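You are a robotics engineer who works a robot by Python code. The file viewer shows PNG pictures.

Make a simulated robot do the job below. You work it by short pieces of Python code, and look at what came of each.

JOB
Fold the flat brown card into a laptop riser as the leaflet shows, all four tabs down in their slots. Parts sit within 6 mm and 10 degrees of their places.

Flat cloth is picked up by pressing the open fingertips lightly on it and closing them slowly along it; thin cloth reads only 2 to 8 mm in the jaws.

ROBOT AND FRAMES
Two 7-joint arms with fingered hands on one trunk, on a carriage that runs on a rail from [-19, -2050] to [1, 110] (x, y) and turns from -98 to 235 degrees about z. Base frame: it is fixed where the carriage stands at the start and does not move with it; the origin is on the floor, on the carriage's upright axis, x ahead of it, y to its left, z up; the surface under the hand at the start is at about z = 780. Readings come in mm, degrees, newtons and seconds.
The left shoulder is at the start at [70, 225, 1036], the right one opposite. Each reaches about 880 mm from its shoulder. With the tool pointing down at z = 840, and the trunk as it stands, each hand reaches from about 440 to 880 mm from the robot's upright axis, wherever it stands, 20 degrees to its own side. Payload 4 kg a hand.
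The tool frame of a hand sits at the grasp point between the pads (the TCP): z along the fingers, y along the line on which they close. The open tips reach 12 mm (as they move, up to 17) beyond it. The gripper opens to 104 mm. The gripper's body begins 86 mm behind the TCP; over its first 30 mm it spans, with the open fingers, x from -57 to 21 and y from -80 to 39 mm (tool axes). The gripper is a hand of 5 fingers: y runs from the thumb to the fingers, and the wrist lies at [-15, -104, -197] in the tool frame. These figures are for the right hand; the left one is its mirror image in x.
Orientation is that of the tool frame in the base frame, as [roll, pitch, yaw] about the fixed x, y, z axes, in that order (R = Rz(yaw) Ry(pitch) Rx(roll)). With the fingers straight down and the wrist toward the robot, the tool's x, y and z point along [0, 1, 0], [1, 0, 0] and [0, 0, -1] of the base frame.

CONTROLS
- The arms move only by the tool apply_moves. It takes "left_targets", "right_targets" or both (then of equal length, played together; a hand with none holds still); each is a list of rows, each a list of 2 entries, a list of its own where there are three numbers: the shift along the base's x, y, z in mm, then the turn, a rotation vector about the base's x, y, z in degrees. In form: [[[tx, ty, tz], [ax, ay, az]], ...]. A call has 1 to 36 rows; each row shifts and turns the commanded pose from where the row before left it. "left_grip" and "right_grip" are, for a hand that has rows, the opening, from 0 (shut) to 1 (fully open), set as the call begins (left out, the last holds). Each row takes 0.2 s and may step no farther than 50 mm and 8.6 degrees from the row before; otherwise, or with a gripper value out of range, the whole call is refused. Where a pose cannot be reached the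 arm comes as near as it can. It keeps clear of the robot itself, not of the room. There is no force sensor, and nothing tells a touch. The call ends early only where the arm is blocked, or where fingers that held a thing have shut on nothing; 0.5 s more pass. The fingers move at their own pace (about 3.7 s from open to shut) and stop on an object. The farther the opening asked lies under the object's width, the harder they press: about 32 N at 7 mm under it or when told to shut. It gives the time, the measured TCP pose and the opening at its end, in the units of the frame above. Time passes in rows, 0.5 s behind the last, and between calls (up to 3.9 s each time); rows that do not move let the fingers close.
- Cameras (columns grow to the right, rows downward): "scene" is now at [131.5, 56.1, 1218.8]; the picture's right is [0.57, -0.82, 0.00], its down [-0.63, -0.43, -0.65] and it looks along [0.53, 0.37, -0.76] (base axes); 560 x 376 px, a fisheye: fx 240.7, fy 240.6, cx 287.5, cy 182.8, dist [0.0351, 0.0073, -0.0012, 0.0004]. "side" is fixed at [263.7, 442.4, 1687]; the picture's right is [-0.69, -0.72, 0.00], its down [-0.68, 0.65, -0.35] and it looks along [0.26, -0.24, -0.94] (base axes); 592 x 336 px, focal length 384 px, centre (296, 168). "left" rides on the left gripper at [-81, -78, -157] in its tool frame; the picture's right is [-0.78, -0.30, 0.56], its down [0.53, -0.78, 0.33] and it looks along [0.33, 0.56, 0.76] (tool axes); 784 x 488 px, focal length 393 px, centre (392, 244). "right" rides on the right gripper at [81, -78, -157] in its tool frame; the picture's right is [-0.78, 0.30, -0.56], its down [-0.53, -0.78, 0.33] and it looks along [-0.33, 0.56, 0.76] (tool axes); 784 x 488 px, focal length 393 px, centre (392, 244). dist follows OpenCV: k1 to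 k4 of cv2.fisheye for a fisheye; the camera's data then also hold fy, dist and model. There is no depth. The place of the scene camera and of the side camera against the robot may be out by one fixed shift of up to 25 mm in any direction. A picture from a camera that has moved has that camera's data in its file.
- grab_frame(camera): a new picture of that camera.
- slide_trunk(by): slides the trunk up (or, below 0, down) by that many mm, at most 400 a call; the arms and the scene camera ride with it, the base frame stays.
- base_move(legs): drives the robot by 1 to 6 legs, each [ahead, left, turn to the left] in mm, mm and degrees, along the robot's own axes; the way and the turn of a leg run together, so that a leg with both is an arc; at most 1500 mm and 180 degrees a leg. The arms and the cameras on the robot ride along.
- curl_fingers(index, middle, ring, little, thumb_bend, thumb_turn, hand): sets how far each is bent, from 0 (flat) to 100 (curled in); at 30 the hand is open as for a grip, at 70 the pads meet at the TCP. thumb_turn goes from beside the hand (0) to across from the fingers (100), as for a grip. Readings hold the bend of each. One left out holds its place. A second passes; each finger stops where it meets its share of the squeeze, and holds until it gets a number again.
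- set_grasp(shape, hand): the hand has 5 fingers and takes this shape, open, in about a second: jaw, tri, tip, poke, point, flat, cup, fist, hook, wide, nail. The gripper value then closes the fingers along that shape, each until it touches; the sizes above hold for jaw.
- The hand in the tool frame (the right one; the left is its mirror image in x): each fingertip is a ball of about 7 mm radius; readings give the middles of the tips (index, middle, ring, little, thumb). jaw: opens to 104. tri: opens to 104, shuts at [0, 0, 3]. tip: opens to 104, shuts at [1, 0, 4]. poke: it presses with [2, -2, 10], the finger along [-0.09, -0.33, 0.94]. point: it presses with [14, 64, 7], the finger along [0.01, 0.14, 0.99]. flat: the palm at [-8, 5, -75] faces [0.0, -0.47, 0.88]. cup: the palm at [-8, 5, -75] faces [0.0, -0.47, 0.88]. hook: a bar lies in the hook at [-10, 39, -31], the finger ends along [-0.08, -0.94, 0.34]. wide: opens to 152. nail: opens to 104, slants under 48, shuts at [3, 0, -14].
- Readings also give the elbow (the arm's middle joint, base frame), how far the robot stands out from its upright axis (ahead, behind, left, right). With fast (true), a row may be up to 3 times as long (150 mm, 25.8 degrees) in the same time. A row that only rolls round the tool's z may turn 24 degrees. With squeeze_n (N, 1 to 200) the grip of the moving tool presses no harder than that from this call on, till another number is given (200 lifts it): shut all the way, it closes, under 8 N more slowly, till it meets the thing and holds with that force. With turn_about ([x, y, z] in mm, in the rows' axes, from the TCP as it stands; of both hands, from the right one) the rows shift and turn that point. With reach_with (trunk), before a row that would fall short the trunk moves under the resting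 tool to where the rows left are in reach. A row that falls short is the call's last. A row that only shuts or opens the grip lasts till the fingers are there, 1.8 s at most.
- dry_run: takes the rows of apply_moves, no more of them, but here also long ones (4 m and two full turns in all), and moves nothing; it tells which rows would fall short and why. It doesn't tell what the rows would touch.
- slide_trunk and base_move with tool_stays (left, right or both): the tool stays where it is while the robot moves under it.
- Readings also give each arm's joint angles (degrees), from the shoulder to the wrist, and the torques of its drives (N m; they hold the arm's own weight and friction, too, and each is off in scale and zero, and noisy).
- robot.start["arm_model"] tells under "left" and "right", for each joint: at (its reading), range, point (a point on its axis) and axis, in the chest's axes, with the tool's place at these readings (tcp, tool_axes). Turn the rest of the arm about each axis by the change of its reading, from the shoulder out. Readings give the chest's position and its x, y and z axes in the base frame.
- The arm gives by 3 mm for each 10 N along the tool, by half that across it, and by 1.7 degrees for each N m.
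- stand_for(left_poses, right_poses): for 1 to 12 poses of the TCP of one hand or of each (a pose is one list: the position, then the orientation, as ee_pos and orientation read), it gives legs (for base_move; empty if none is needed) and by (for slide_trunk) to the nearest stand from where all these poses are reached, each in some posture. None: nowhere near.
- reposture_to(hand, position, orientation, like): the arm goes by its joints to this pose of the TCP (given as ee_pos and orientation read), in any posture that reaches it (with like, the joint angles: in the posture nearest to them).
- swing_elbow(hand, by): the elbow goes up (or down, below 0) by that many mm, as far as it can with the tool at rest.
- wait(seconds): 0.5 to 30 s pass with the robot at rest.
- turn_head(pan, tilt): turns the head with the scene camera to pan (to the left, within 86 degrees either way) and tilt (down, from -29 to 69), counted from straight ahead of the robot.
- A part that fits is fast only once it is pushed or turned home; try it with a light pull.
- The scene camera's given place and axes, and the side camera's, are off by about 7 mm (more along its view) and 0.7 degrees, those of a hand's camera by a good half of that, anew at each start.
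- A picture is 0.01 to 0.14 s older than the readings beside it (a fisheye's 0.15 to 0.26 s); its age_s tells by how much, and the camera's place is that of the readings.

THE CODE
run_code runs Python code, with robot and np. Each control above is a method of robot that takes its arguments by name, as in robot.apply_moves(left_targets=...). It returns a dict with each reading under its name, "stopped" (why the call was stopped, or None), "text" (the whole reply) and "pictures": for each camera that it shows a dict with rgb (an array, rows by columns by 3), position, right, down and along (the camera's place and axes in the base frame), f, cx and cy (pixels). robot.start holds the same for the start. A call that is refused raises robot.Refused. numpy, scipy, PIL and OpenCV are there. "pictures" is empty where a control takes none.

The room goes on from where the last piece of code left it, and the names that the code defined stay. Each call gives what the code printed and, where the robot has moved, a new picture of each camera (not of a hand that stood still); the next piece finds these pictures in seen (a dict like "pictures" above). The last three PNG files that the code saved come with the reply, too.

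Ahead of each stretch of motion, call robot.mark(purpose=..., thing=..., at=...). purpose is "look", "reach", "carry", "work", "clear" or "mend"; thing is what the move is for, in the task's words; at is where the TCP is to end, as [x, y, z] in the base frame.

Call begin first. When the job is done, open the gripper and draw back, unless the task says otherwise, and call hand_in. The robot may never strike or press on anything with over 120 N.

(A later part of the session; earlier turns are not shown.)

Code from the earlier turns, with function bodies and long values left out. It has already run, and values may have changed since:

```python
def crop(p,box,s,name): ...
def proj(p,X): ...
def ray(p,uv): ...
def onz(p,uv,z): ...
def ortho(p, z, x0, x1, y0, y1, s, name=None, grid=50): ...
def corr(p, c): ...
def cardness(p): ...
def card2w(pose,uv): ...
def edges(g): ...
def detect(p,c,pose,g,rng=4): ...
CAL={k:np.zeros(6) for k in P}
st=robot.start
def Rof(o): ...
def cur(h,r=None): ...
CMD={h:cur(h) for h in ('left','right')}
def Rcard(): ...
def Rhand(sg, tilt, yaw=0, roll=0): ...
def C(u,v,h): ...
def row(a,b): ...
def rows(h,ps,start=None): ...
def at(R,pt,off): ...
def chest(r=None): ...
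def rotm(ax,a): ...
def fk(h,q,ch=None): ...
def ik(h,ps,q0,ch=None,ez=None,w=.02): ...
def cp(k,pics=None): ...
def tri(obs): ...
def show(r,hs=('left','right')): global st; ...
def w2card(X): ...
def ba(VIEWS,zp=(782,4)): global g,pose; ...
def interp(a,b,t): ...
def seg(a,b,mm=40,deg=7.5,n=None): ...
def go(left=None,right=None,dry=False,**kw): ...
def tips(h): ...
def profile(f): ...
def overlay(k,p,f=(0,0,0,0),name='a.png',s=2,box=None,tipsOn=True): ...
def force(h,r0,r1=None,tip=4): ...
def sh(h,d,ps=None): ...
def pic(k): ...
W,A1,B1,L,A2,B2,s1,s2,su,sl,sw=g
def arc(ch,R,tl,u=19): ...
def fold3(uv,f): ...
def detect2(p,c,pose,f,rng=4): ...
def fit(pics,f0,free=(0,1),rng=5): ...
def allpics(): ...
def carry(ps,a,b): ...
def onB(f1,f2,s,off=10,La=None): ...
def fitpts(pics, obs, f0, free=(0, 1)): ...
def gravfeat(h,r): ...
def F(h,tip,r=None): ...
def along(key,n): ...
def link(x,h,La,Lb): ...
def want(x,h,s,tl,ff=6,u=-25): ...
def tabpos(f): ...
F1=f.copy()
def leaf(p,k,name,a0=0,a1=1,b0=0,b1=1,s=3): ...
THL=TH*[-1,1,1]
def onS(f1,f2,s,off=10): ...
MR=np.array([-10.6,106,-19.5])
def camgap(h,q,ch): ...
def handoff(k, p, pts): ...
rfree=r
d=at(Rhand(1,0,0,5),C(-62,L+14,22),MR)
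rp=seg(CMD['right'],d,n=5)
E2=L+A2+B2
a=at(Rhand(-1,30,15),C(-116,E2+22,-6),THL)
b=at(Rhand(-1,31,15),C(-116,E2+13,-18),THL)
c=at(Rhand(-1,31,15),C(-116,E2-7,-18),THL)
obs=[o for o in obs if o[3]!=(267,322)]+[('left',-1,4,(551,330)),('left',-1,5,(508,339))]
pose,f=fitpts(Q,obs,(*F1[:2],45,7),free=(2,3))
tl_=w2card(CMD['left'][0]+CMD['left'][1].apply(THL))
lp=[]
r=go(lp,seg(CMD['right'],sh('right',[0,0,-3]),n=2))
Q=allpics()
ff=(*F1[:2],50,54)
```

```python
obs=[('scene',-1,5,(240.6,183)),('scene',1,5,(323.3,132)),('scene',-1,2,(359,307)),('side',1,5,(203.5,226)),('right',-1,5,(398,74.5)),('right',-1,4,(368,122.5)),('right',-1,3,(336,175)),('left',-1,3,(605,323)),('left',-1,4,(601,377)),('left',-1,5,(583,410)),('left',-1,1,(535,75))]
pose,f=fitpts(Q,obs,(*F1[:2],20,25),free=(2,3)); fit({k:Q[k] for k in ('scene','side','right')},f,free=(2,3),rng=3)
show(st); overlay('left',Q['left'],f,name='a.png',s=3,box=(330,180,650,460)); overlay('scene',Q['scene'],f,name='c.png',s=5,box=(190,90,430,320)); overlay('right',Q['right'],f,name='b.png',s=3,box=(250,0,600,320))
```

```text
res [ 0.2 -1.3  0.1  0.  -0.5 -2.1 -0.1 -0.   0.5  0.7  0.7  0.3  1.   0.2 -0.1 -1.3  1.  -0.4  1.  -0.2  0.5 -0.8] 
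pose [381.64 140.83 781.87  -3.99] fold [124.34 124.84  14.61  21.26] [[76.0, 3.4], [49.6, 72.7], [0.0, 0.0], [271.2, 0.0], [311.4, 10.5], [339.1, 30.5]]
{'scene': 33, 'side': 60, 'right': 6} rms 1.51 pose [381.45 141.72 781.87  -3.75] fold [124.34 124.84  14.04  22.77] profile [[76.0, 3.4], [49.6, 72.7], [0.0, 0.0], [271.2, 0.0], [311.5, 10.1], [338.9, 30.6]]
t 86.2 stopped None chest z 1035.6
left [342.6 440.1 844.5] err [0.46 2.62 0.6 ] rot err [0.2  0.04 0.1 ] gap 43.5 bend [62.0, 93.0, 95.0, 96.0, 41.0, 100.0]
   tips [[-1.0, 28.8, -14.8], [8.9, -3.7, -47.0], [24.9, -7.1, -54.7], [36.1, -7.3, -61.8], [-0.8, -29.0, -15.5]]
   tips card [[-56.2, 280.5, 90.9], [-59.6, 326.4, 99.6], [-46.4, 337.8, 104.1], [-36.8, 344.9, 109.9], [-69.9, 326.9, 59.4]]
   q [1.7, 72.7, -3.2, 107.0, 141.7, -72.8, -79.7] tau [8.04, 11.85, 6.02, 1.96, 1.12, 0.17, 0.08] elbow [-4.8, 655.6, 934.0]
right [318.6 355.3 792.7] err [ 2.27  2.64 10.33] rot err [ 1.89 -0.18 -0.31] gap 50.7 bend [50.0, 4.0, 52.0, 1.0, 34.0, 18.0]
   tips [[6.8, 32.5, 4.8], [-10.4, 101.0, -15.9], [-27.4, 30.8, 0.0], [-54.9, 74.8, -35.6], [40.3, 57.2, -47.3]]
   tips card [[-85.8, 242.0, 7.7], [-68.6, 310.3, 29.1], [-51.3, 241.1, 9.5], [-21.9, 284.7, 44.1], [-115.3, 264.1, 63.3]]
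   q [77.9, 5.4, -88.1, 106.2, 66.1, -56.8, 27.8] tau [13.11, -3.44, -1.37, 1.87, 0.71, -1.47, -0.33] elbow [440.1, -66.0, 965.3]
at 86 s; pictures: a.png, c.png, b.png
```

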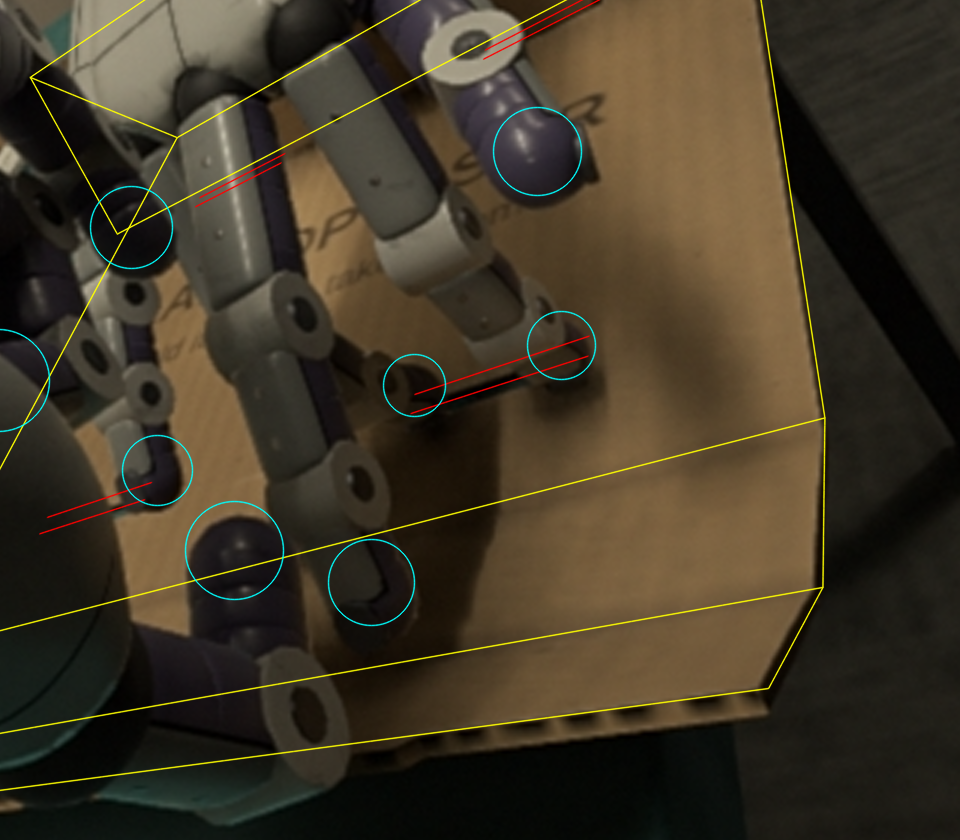

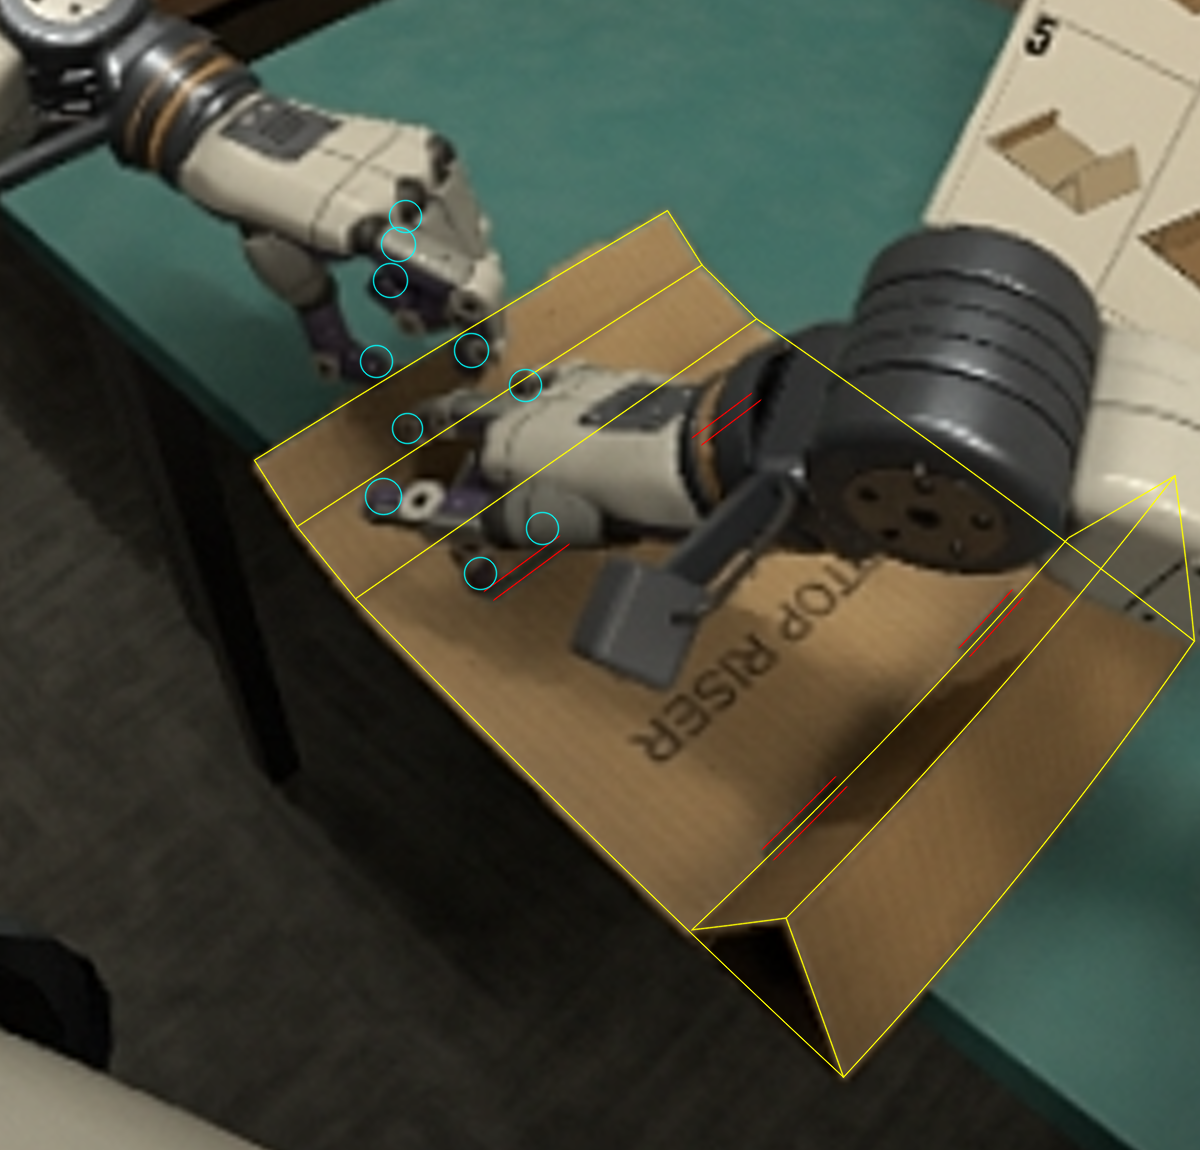

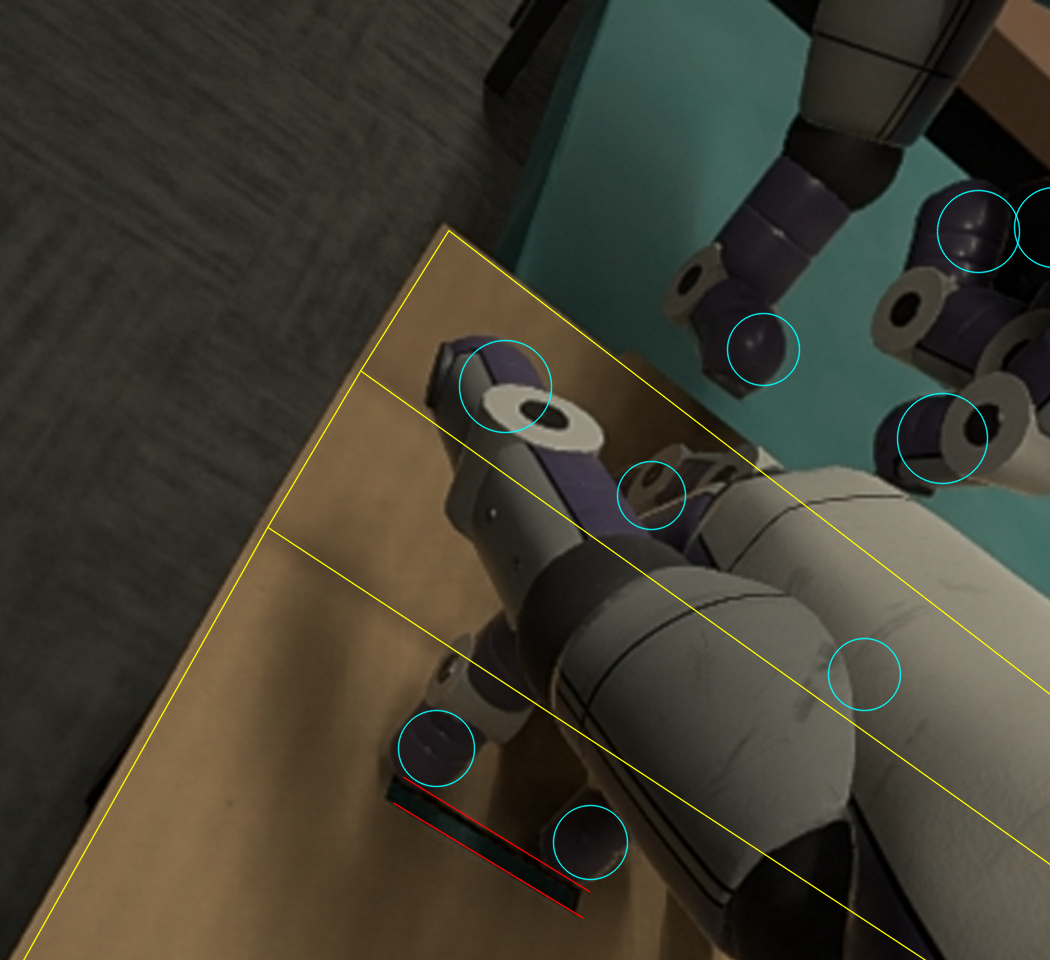

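```python
pose=np.array([381.5,141.3,781.87,-3.85]); f=np.array([*F1[:2],14.3,22]); pf=profile(f)
c3=lambda x,y:(330+x/3,180+y/3)
handoff('left',Q['left'],[((-W/2,*pf[5]),c3(760,689)),((-W/2,*pf[4]),c3(812,590)),((su-22,L-s2,0),c3(128,507)),((-W/2,50,74),(535,75)),((-W/2,77,2),(578,154)),((-su-22,s1+1,0),(538,175))])
c3=lambda x,y:(250+x/3,y/3)
handoff('right',Q['right'],[((-W/2,*pf[5]),c3(444,223)),((-W/2,*pf[4]),c3(354,368)),((-su-22,L-s2,0),c3(391,786)),((-su+22,L-s2,0),c3(578,901))])
crop(Q['left'],(380,60,640,460),3,'a.png')
```

```text
left offset [-0.01 -1.59 -8.28  1.07 -0.55 -0.54] res [-1.3  0.1  2.   0.7  2.6 -2.5  0.8 -2.2  0.8 -1.1 -5.4  4.7]
right offset [ 0.45  0.71  0.3  -0.14  0.   -0.24] res [-0.3  0.7  0.  -0.7 -0.2 -0.2  0.5  0.1]
at 86 s; pictures: a.png
```

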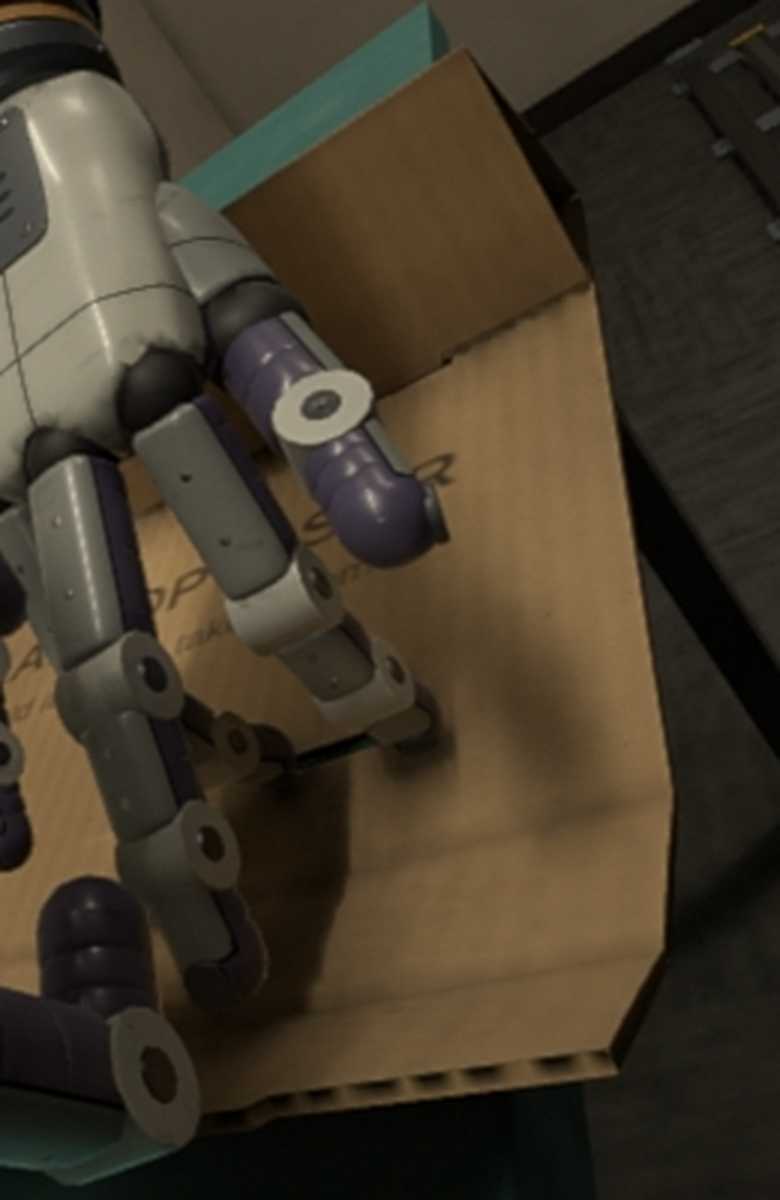

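```python
c4=lambda x,y:(380+x/3,60+y/3); c3=lambda x,y:(330+x/3,180+y/3)
x=handoff('left',Q['left'],[((-W/2,*pf[5]),c3(760,689)),((-W/2,*pf[4]),c3(812,590)),((-W/2,L,0),c4(671,793)),((su-22,L-s2,0),c3(128,507)),((-W/2,50,74),c4(463,47)),((-W/2,77,2),c4(587,280)),((-su-22,s1+1,0),c4(450,357))])
def truepos(k,p,x,X):
    q=corr(p,CAL[k]); q2=corr(q,np.r_[0,0,0,x[3:]]); q2['position']=q['position']+Rcard().apply(x[:3])
    M=lambda q:np.stack([q['right'],q['down'],q['along']],1); return w2card(q2['position']+M(q2)@M(q).T@(X-q['position'])),q2
pp,R=cur('left'); X=pp+R.apply(THL); Xt,q2=truepos('left',Q['left'],x,X); print(w2card(X),Xt,'cmd',w2card(CMD['left'][0]+CMD['left'][1].apply(THL)))
qr=corr(Q['right'],CAL['right'])
Xs,e=tri([(q2,c3(243,570)),(qr,(250+742/3,345/3))]); print('left thumb by both cameras',w2card(Xs),e)
Xs,e=tri([(corr(Q['scene'],CAL['scene']),(190+522/7,90+513/7)),(qr,(250+742/3,345/3))]); print('scene+right',w2card(Xs),e)
Xs,e=tri([(q2,c3(375,597)),(qr,(250+648/3,497/3))]); print('right middle',w2card(Xs),e)
```

```text
left offset [ 0.72 -0.71 -5.03  0.92  0.14 -0.52] res [-0.4  1.1  1.3  1.5 -1.3 -3.2  1.5 -2.  -0.9 -1.   0.1  1.1 -0.1  1.8]
[-69.09 327.07  58.24] [-69.57 323.92  54.4 ] cmd [-69.31 324.43  57.53]
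left thumb by both cameras [-72.28 328.04  56.14] [np.float64(1.5), np.float64(1.1)]
scene+right [-72.08 325.93  57.98] [np.float64(0.3), np.float64(1.0)]
right middle [-68.96 310.25  26.95] [np.float64(3.5), np.float64(2.6)]
at 86 s; pictures: none, as the robot has not moved
```

```python
rp=[sh('right',[0,0,9]),sh('right',[1,-3,16]),sh('right',[7,-20,17]),sh('right',[12,-34,14]),sh('right',[12,-35,5]),sh('right',[12,-35,-3])]
U=-56
LH=lambda v,h,tl=31,yw=20: at(Rhand(-1,tl,yw),C(U,v,h),THL)
lp=[LH(345,55),LH(357,42),LH(358,25),LH(351,15),LH(341,13),LH(335,15)]
for f1,f2 in [(22,25),(30,28),(38,31),(46,33),(54,34),(62,35),(67,42)]: lp.append(LH(*onS(f1,f2,21.5)))
robot.mark(purpose='mend',thing="card's low wall: thumb under it again and fold it up",at=list(lp[-1][0]))
r=go(lp,rp); print(F('left',4),force('right',rfree,tip=0))
Q=allpics(); ff=(*F1[:2],66,38); overlay('left',Q['left'],ff,name='a.png',s=3,box=(330,180,650,460)); overlay('right',Q['right'],ff,name='b.png',s=3,box=(250,0,600,320)); overlay('scene',Q['scene'],ff,name='c.png',s=7,box=(200,100,350,230))
```

```text
t 89.4 stopped None chest z 1035.5
left [356.6 406.  845.8] err [ 1.47  3.51 -0.69] rot err [ 0.18 -0.26 -0.05] gap 44.1 bend [62.0, 93.0, 95.0, 96.0, 41.0, 100.0]
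   tips [[-1.0, 28.8, -14.8], [8.9, -3.7, -47.0], [24.9, -7.1, -54.7], [36.1, -7.3, -61.8], [-0.8, -29.0, -15.5]]
   tips card [[-37.9, 246.0, 91.4], [-43.8, 291.1, 102.4], [-31.1, 303.0, 107.3], [-21.9, 310.4, 113.4], [-54.6, 293.0, 62.3]]
   q [7.2, 72.3, -8.6, 113.3, 135.5, -64.2, -71.6] tau [8.89, 9.52, 5.53, 4.3, 1.94, 0.49, 0.25] elbow [0.7, 655.4, 932.7]
right [324.9 317.9 792.6] err [-1.06  0.96 13.23] rot err [ 2.58 -0.4  -0.17] gap 50.3 bend [50.0, 5.0, 52.0, 1.0, 34.0, 18.0]
   tips [[6.8, 32.5, 4.8], [-11.6, 100.6, -13.5], [-27.1, 30.0, 0.7], [-54.9, 74.8, -35.6], [40.3, 57.2, -47.3]]
   tips card [[-76.3, 204.9, 8.0], [-58.2, 272.6, 27.8], [-42.1, 203.2, 9.2], [-12.6, 247.1, 45.1], [-106.0, 226.3, 63.7]]
   q [77.9, 12.2, -88.5, 112.4, 66.1, -55.5, 27.2] tau [12.41, -3.56, -1.92, 0.12, 0.19, -1.47, -0.23] elbow [439.9, -99.4, 965.1]
[-0.72  6.7  -1.27] [ 2.17 -5.65 23.35]
at 89 s; pictures: scene, right, left, side, a.png, b.png, c.png
```

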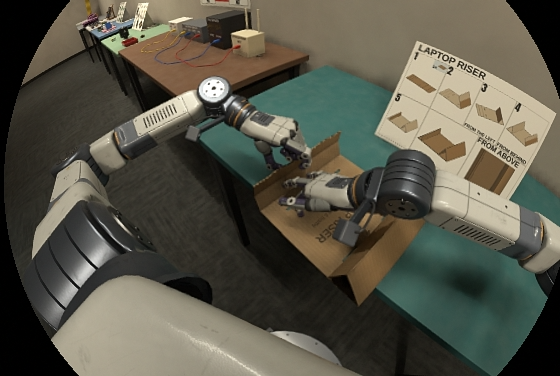

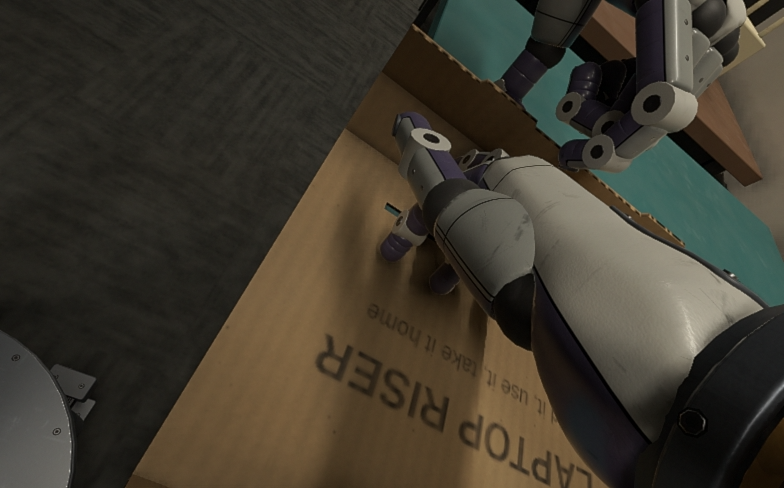

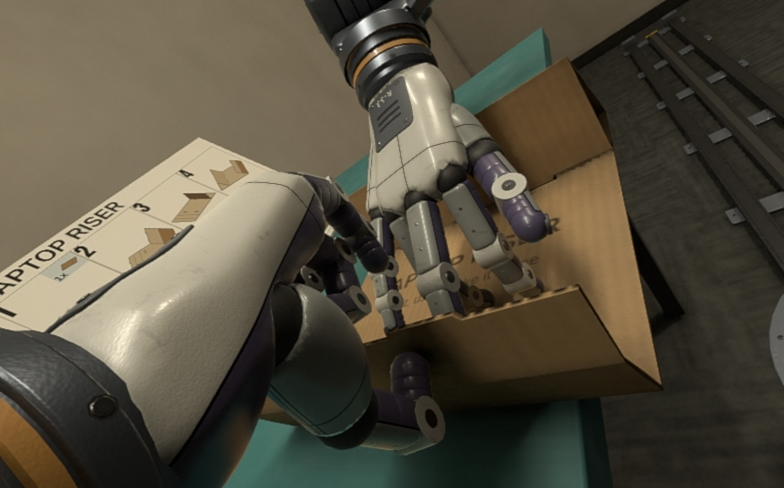

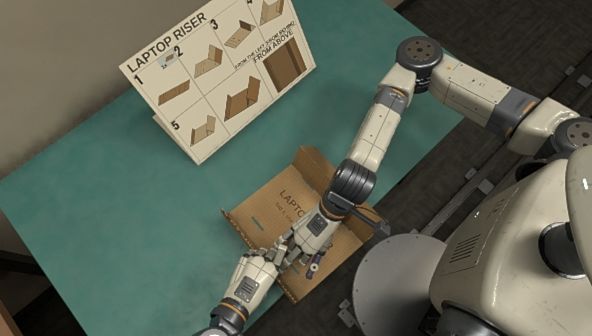

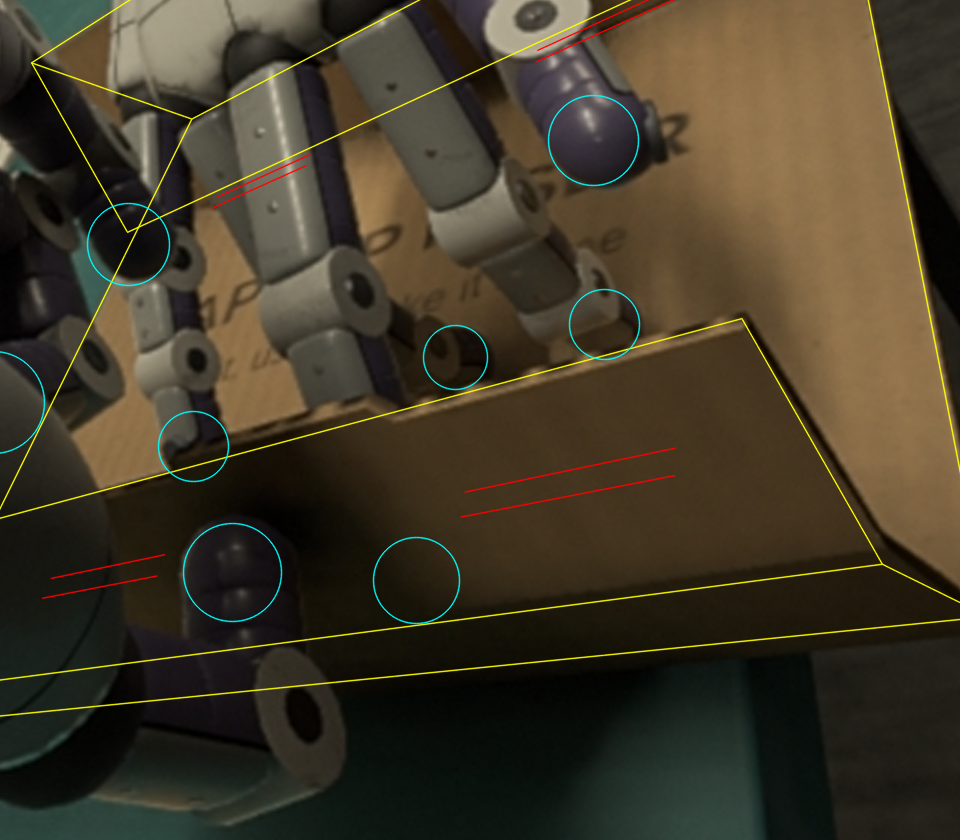

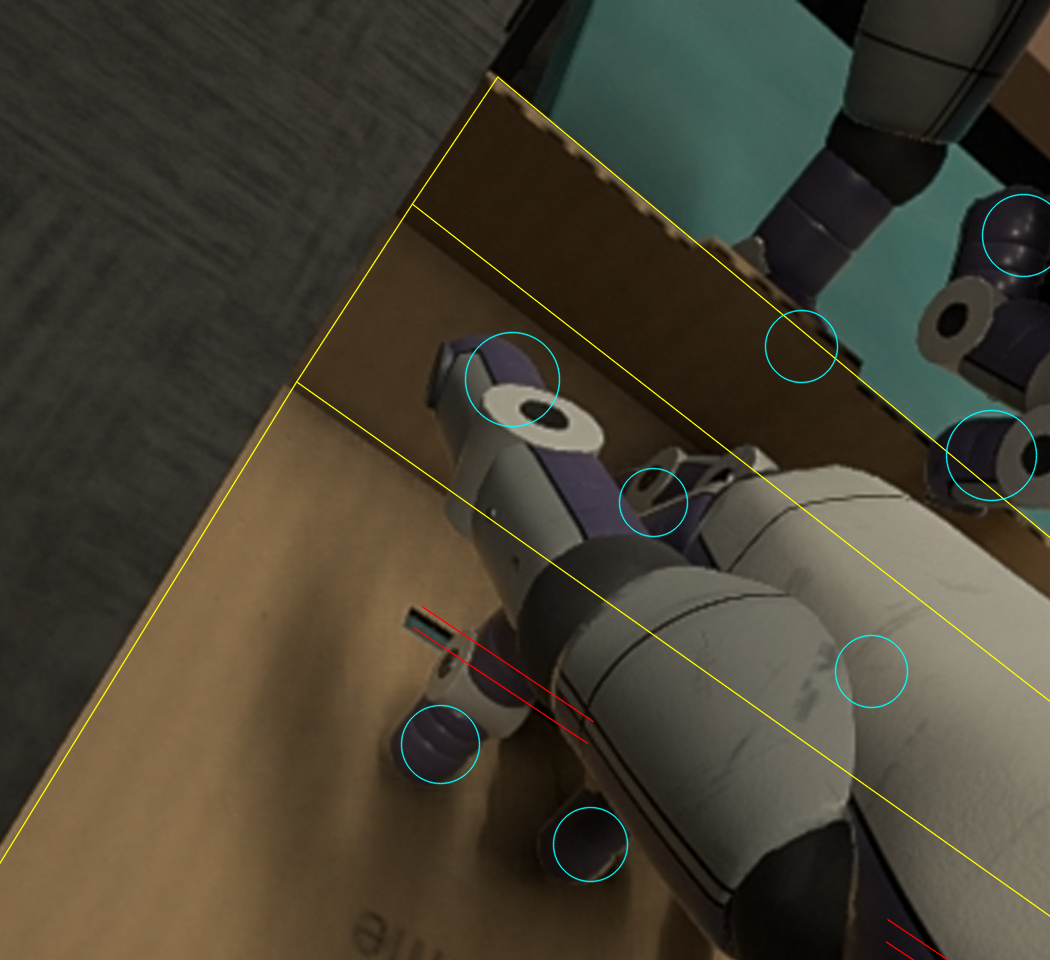

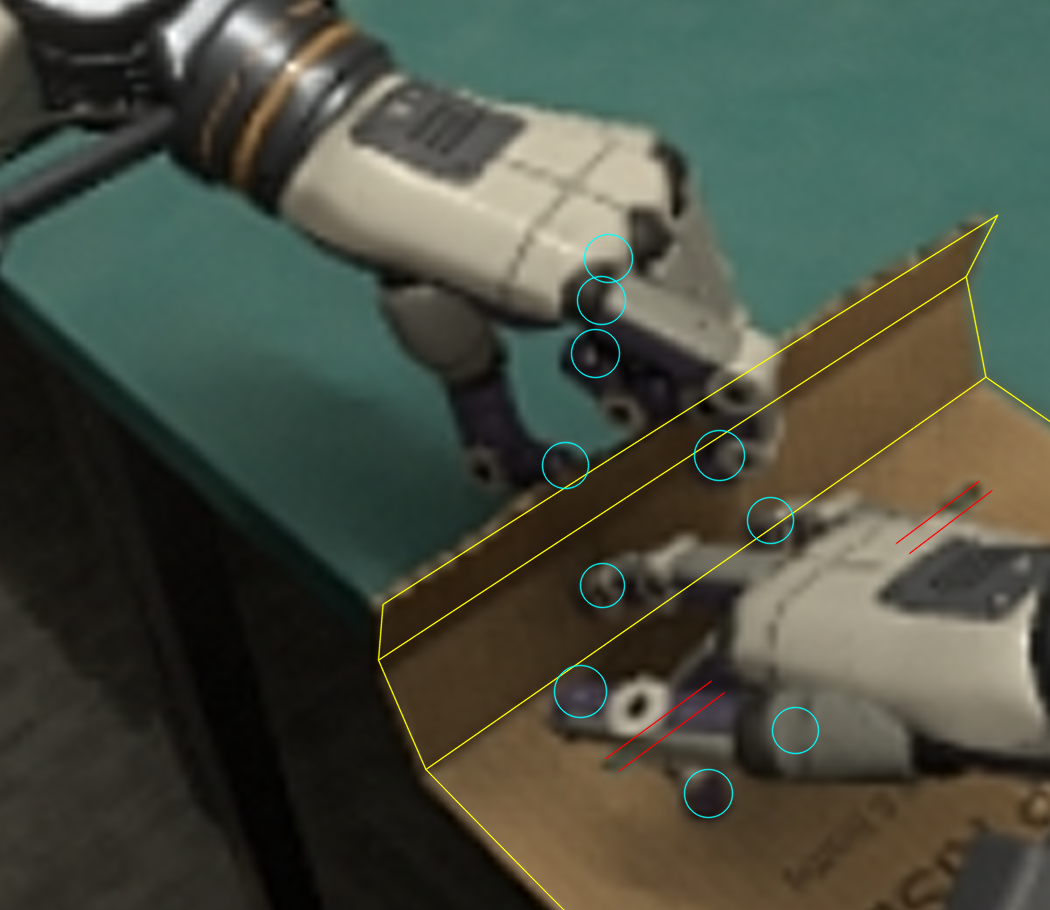

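```python
lp=[LH(*onS(f1,f2,s),tl) for f1,f2,s,tl in [(68,51,22,32),(68.5,60,22.5,33),(69,69,23,34),(69,78,23,35),(69,87,23,36),(69,96,23,37)]]
robot.mark(purpose='work',thing="card's low flap: fold it over",at=list(lp[-1][0]))
r=go(lp,None); show(st,['right']); print(F('left',4),force('right',rfree,tip=0))
Q=allpics(); ff=(*F1[:2],69,86); overlay('left',Q['left'],ff,name='a.png',s=3,box=(330,180,720,480)); overlay('right',Q['right'],ff,name='b.png',s=3,box=(250,0,600,320)); overlay('scene',Q['scene'],ff,name='c.png',s=7,box=(200,100,350,230))
```

```text
t 91.1 stopped None chest z 1036.1
left [352.9 380.8 847.9] err [-0.53  1.23  5.37] rot err [ 0.43 -0.4   0.25] gap 43.6 bend [62.0, 93.0, 95.0, 96.0, 43.0, 100.0]
   tips [[-1.0, 28.8, -14.8], [8.9, -3.7, -47.0], [24.9, -7.1, -54.7], [36.1, -7.3, -61.8], [-0.8, -27.2, -16.0]]
   tips card [[-40.9, 223.2, 95.1], [-47.3, 269.1, 101.6], [-34.9, 281.5, 105.9], [-25.9, 289.5, 111.5], [-56.2, 266.2, 62.6]]
   q [3.5, 68.9, -6.8, 115.1, 137.3, -61.4, -73.7] tau [5.47, 9.98, 2.45, 3.92, 0.55, -0.65, 0.18] elbow [0.3, 651.6, 912.1]
t 91.1 stopped None chest z 1036.1
right [321.9 316.1 791.7] err [-4.06 -0.84 12.33] rot err [ 2.89 -0.11 -0.1 ] gap 50.2 bend [49.0, 10.0, 51.0, 1.0, 34.0, 19.0]
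   tips [[4.9, 35.7, 2.9], [-10.4, 92.0, -6.3], [-27.8, 31.8, -0.7], [-54.9, 74.8, -35.6], [40.3, 57.2, -47.3]]
   tips card [[-77.3, 206.0, 9.2], [-62.7, 262.3, 19.8], [-44.3, 203.0, 9.7], [-15.3, 245.0, 44.2], [-108.6, 224.0, 63.3]]
   q [77.6, 12.4, -88.5, 112.6, 65.9, -55.2, 27.2] tau [13.42, -2.68, -0.99, -0.11, -0.39, -1.18, -0.27] elbow [441.6, -104.0, 963.5]
[3.09 4.67 6.92] [ 0.27 -7.27 21.59]
at 91 s; pictures: scene, left, side, a.png, b.png, c.png
```

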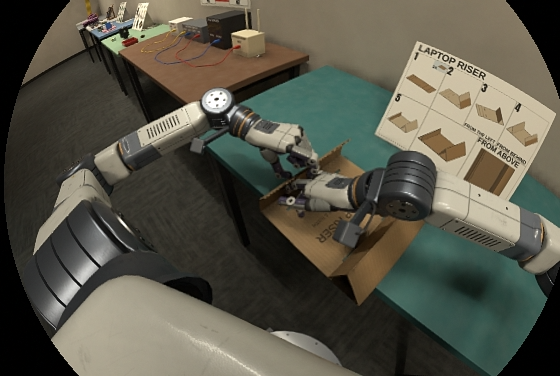

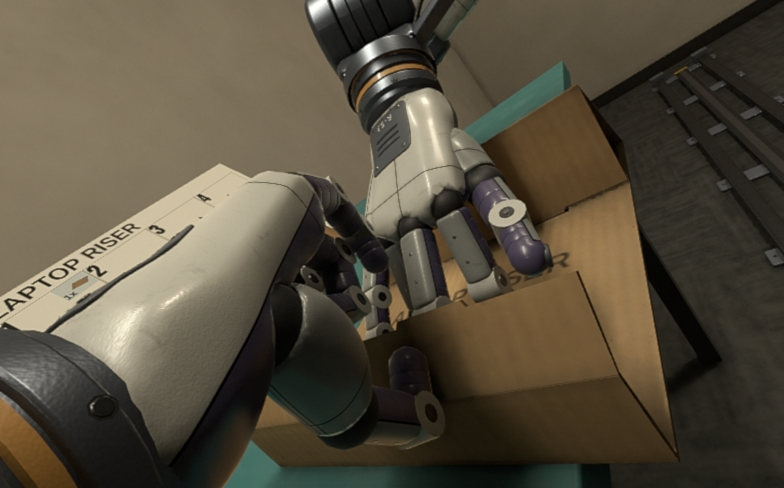

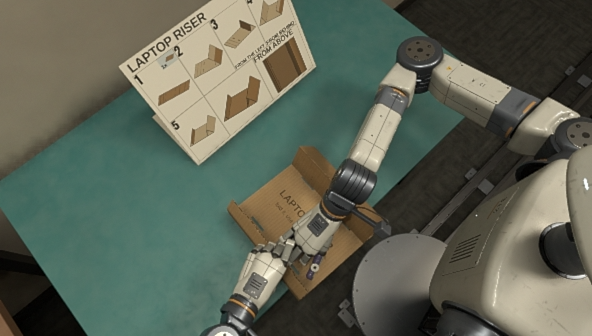

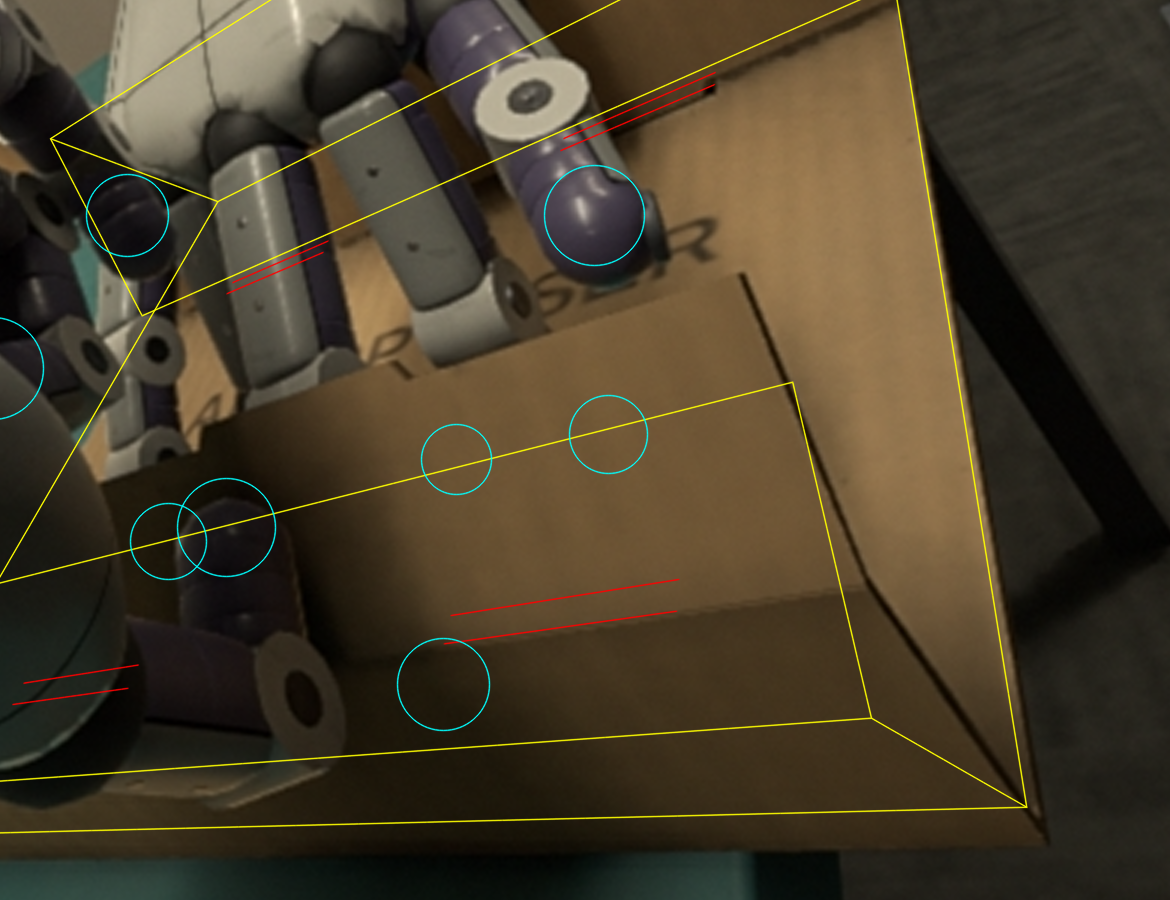

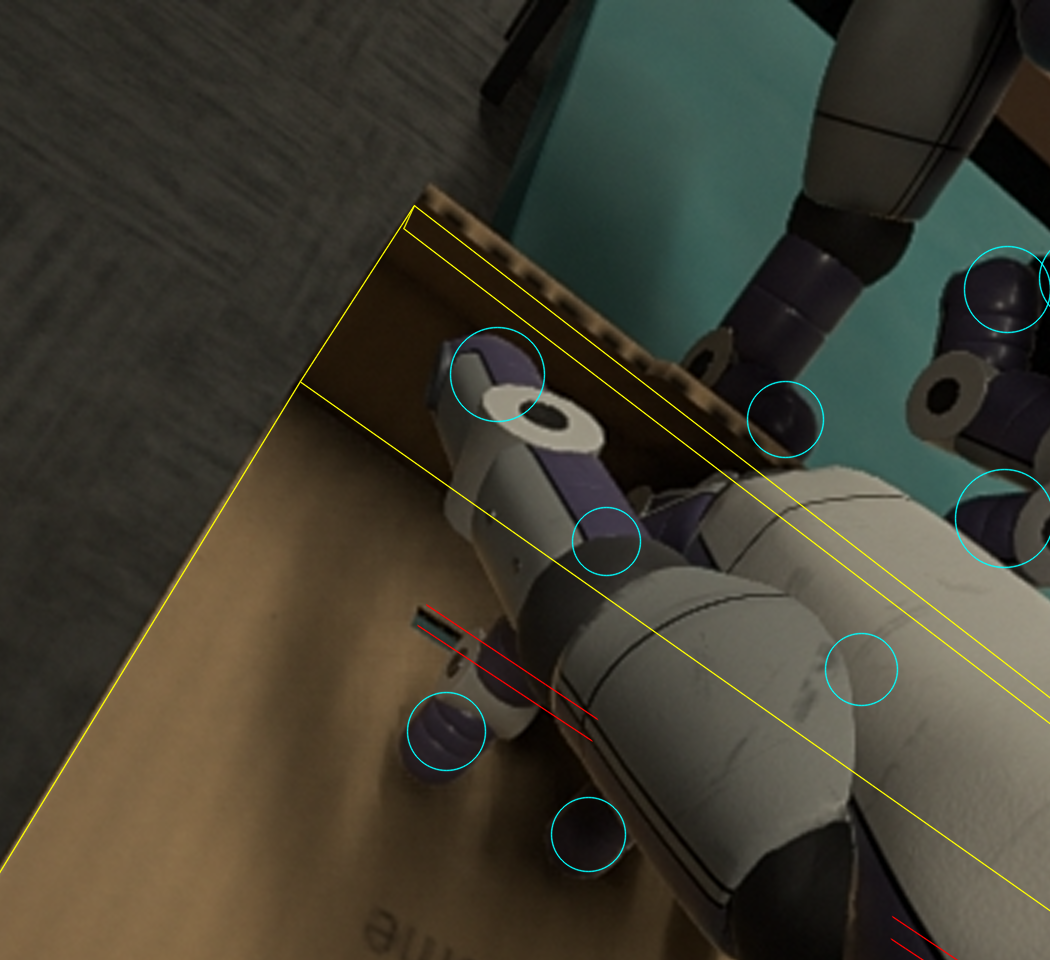

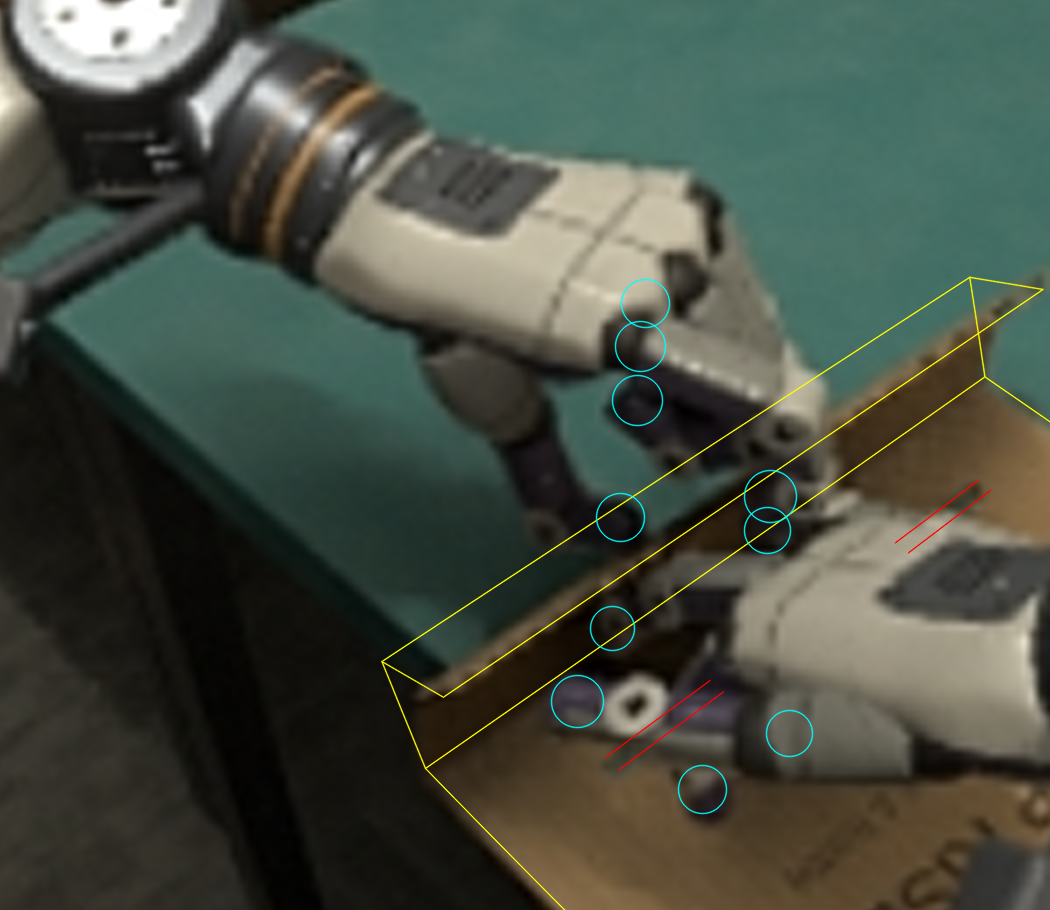

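```python
lp=[LH(270,62,36),LH(285,64,34),LH(302,60,32),LH(317,51),LH(328,41),LH(333,36)]
rp=[CMD['right']]*4+[sh('right',[0,0,9]),sh('right',[1,3,15]),sh('right',[2,12,15]),sh('right',[2,13,7]),sh('right',[2,13,0])]
robot.mark(purpose='mend',thing="card's low wall: set the stop finger further out",at=list(rp[-1][0]))
r=go(lp,rp); print(F('left',4),force('right',rfree,tip=0))
Q=allpics(); ff=(*F1[:2],40,23); overlay('left',Q['left'],ff,name='a.png',s=3,box=(330,180,720,480)); overlay('right',Q['right'],ff,name='b.png',s=3,box=(250,0,600,320)); overlay('scene',Q['scene'],ff,name='c.png',s=7,box=(200,100,350,230))
```

```text
t 93.5 stopped None chest z 1036.8
left [357.7 447.1 819.5] err [-0.33  1.59 -1.14] rot err [-0.04 -0.22  0.25] gap 43.4 bend [62.0, 93.0, 95.0, 96.0, 40.0, 100.0]
   tips [[-1.0, 28.8, -14.8], [8.7, -3.6, -48.7], [24.9, -7.1, -54.7], [36.1, -7.3, -61.8], [-1.6, -30.0, -15.3]]
   tips card [[-39.4, 287.2, 65.2], [-46.0, 333.0, 77.5], [-32.9, 344.3, 80.9], [-23.8, 351.8, 86.9], [-57.4, 334.5, 35.2]]
   q [3.9, 71.2, -6.8, 105.3, 136.8, -70.0, -78.8] tau [8.26, 11.49, 5.88, 1.75, 1.1, 0.13, 0.09] elbow [-2.0, 652.9, 922.8]
right [327.6 333.6 793.2] err [-1.22  3.83 13.83] rot err [ 2.09 -0.17  0.27] gap 50.9 bend [52.0, 4.0, 45.0, 1.0, 34.0, 18.0]
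   tips [[5.7, 31.1, 2.6], [-11.6, 100.6, -14.8], [-28.8, 40.0, -1.8], [-54.9, 74.8, -35.6], [40.3, 57.2, -47.3]]
   tips card [[-73.6, 219.2, 10.4], [-57.1, 288.6, 28.7], [-39.2, 229.2, 12.1], [-11.4, 263.7, 44.8], [-104.6, 242.4, 64.0]]
   q [78.0, 9.5, -88.2, 108.9, 67.4, -55.9, 25.8] tau [12.03, -0.29, -2.73, 0.9, 0.35, -2.4, -0.39] elbow [444.3, -88.6, 966.8]
[ 0.43 -0.21  0.26] [ 0.82  1.46 21.77]
at 93 s; pictures: scene, right, left, side, a.png, b.png, c.png
```

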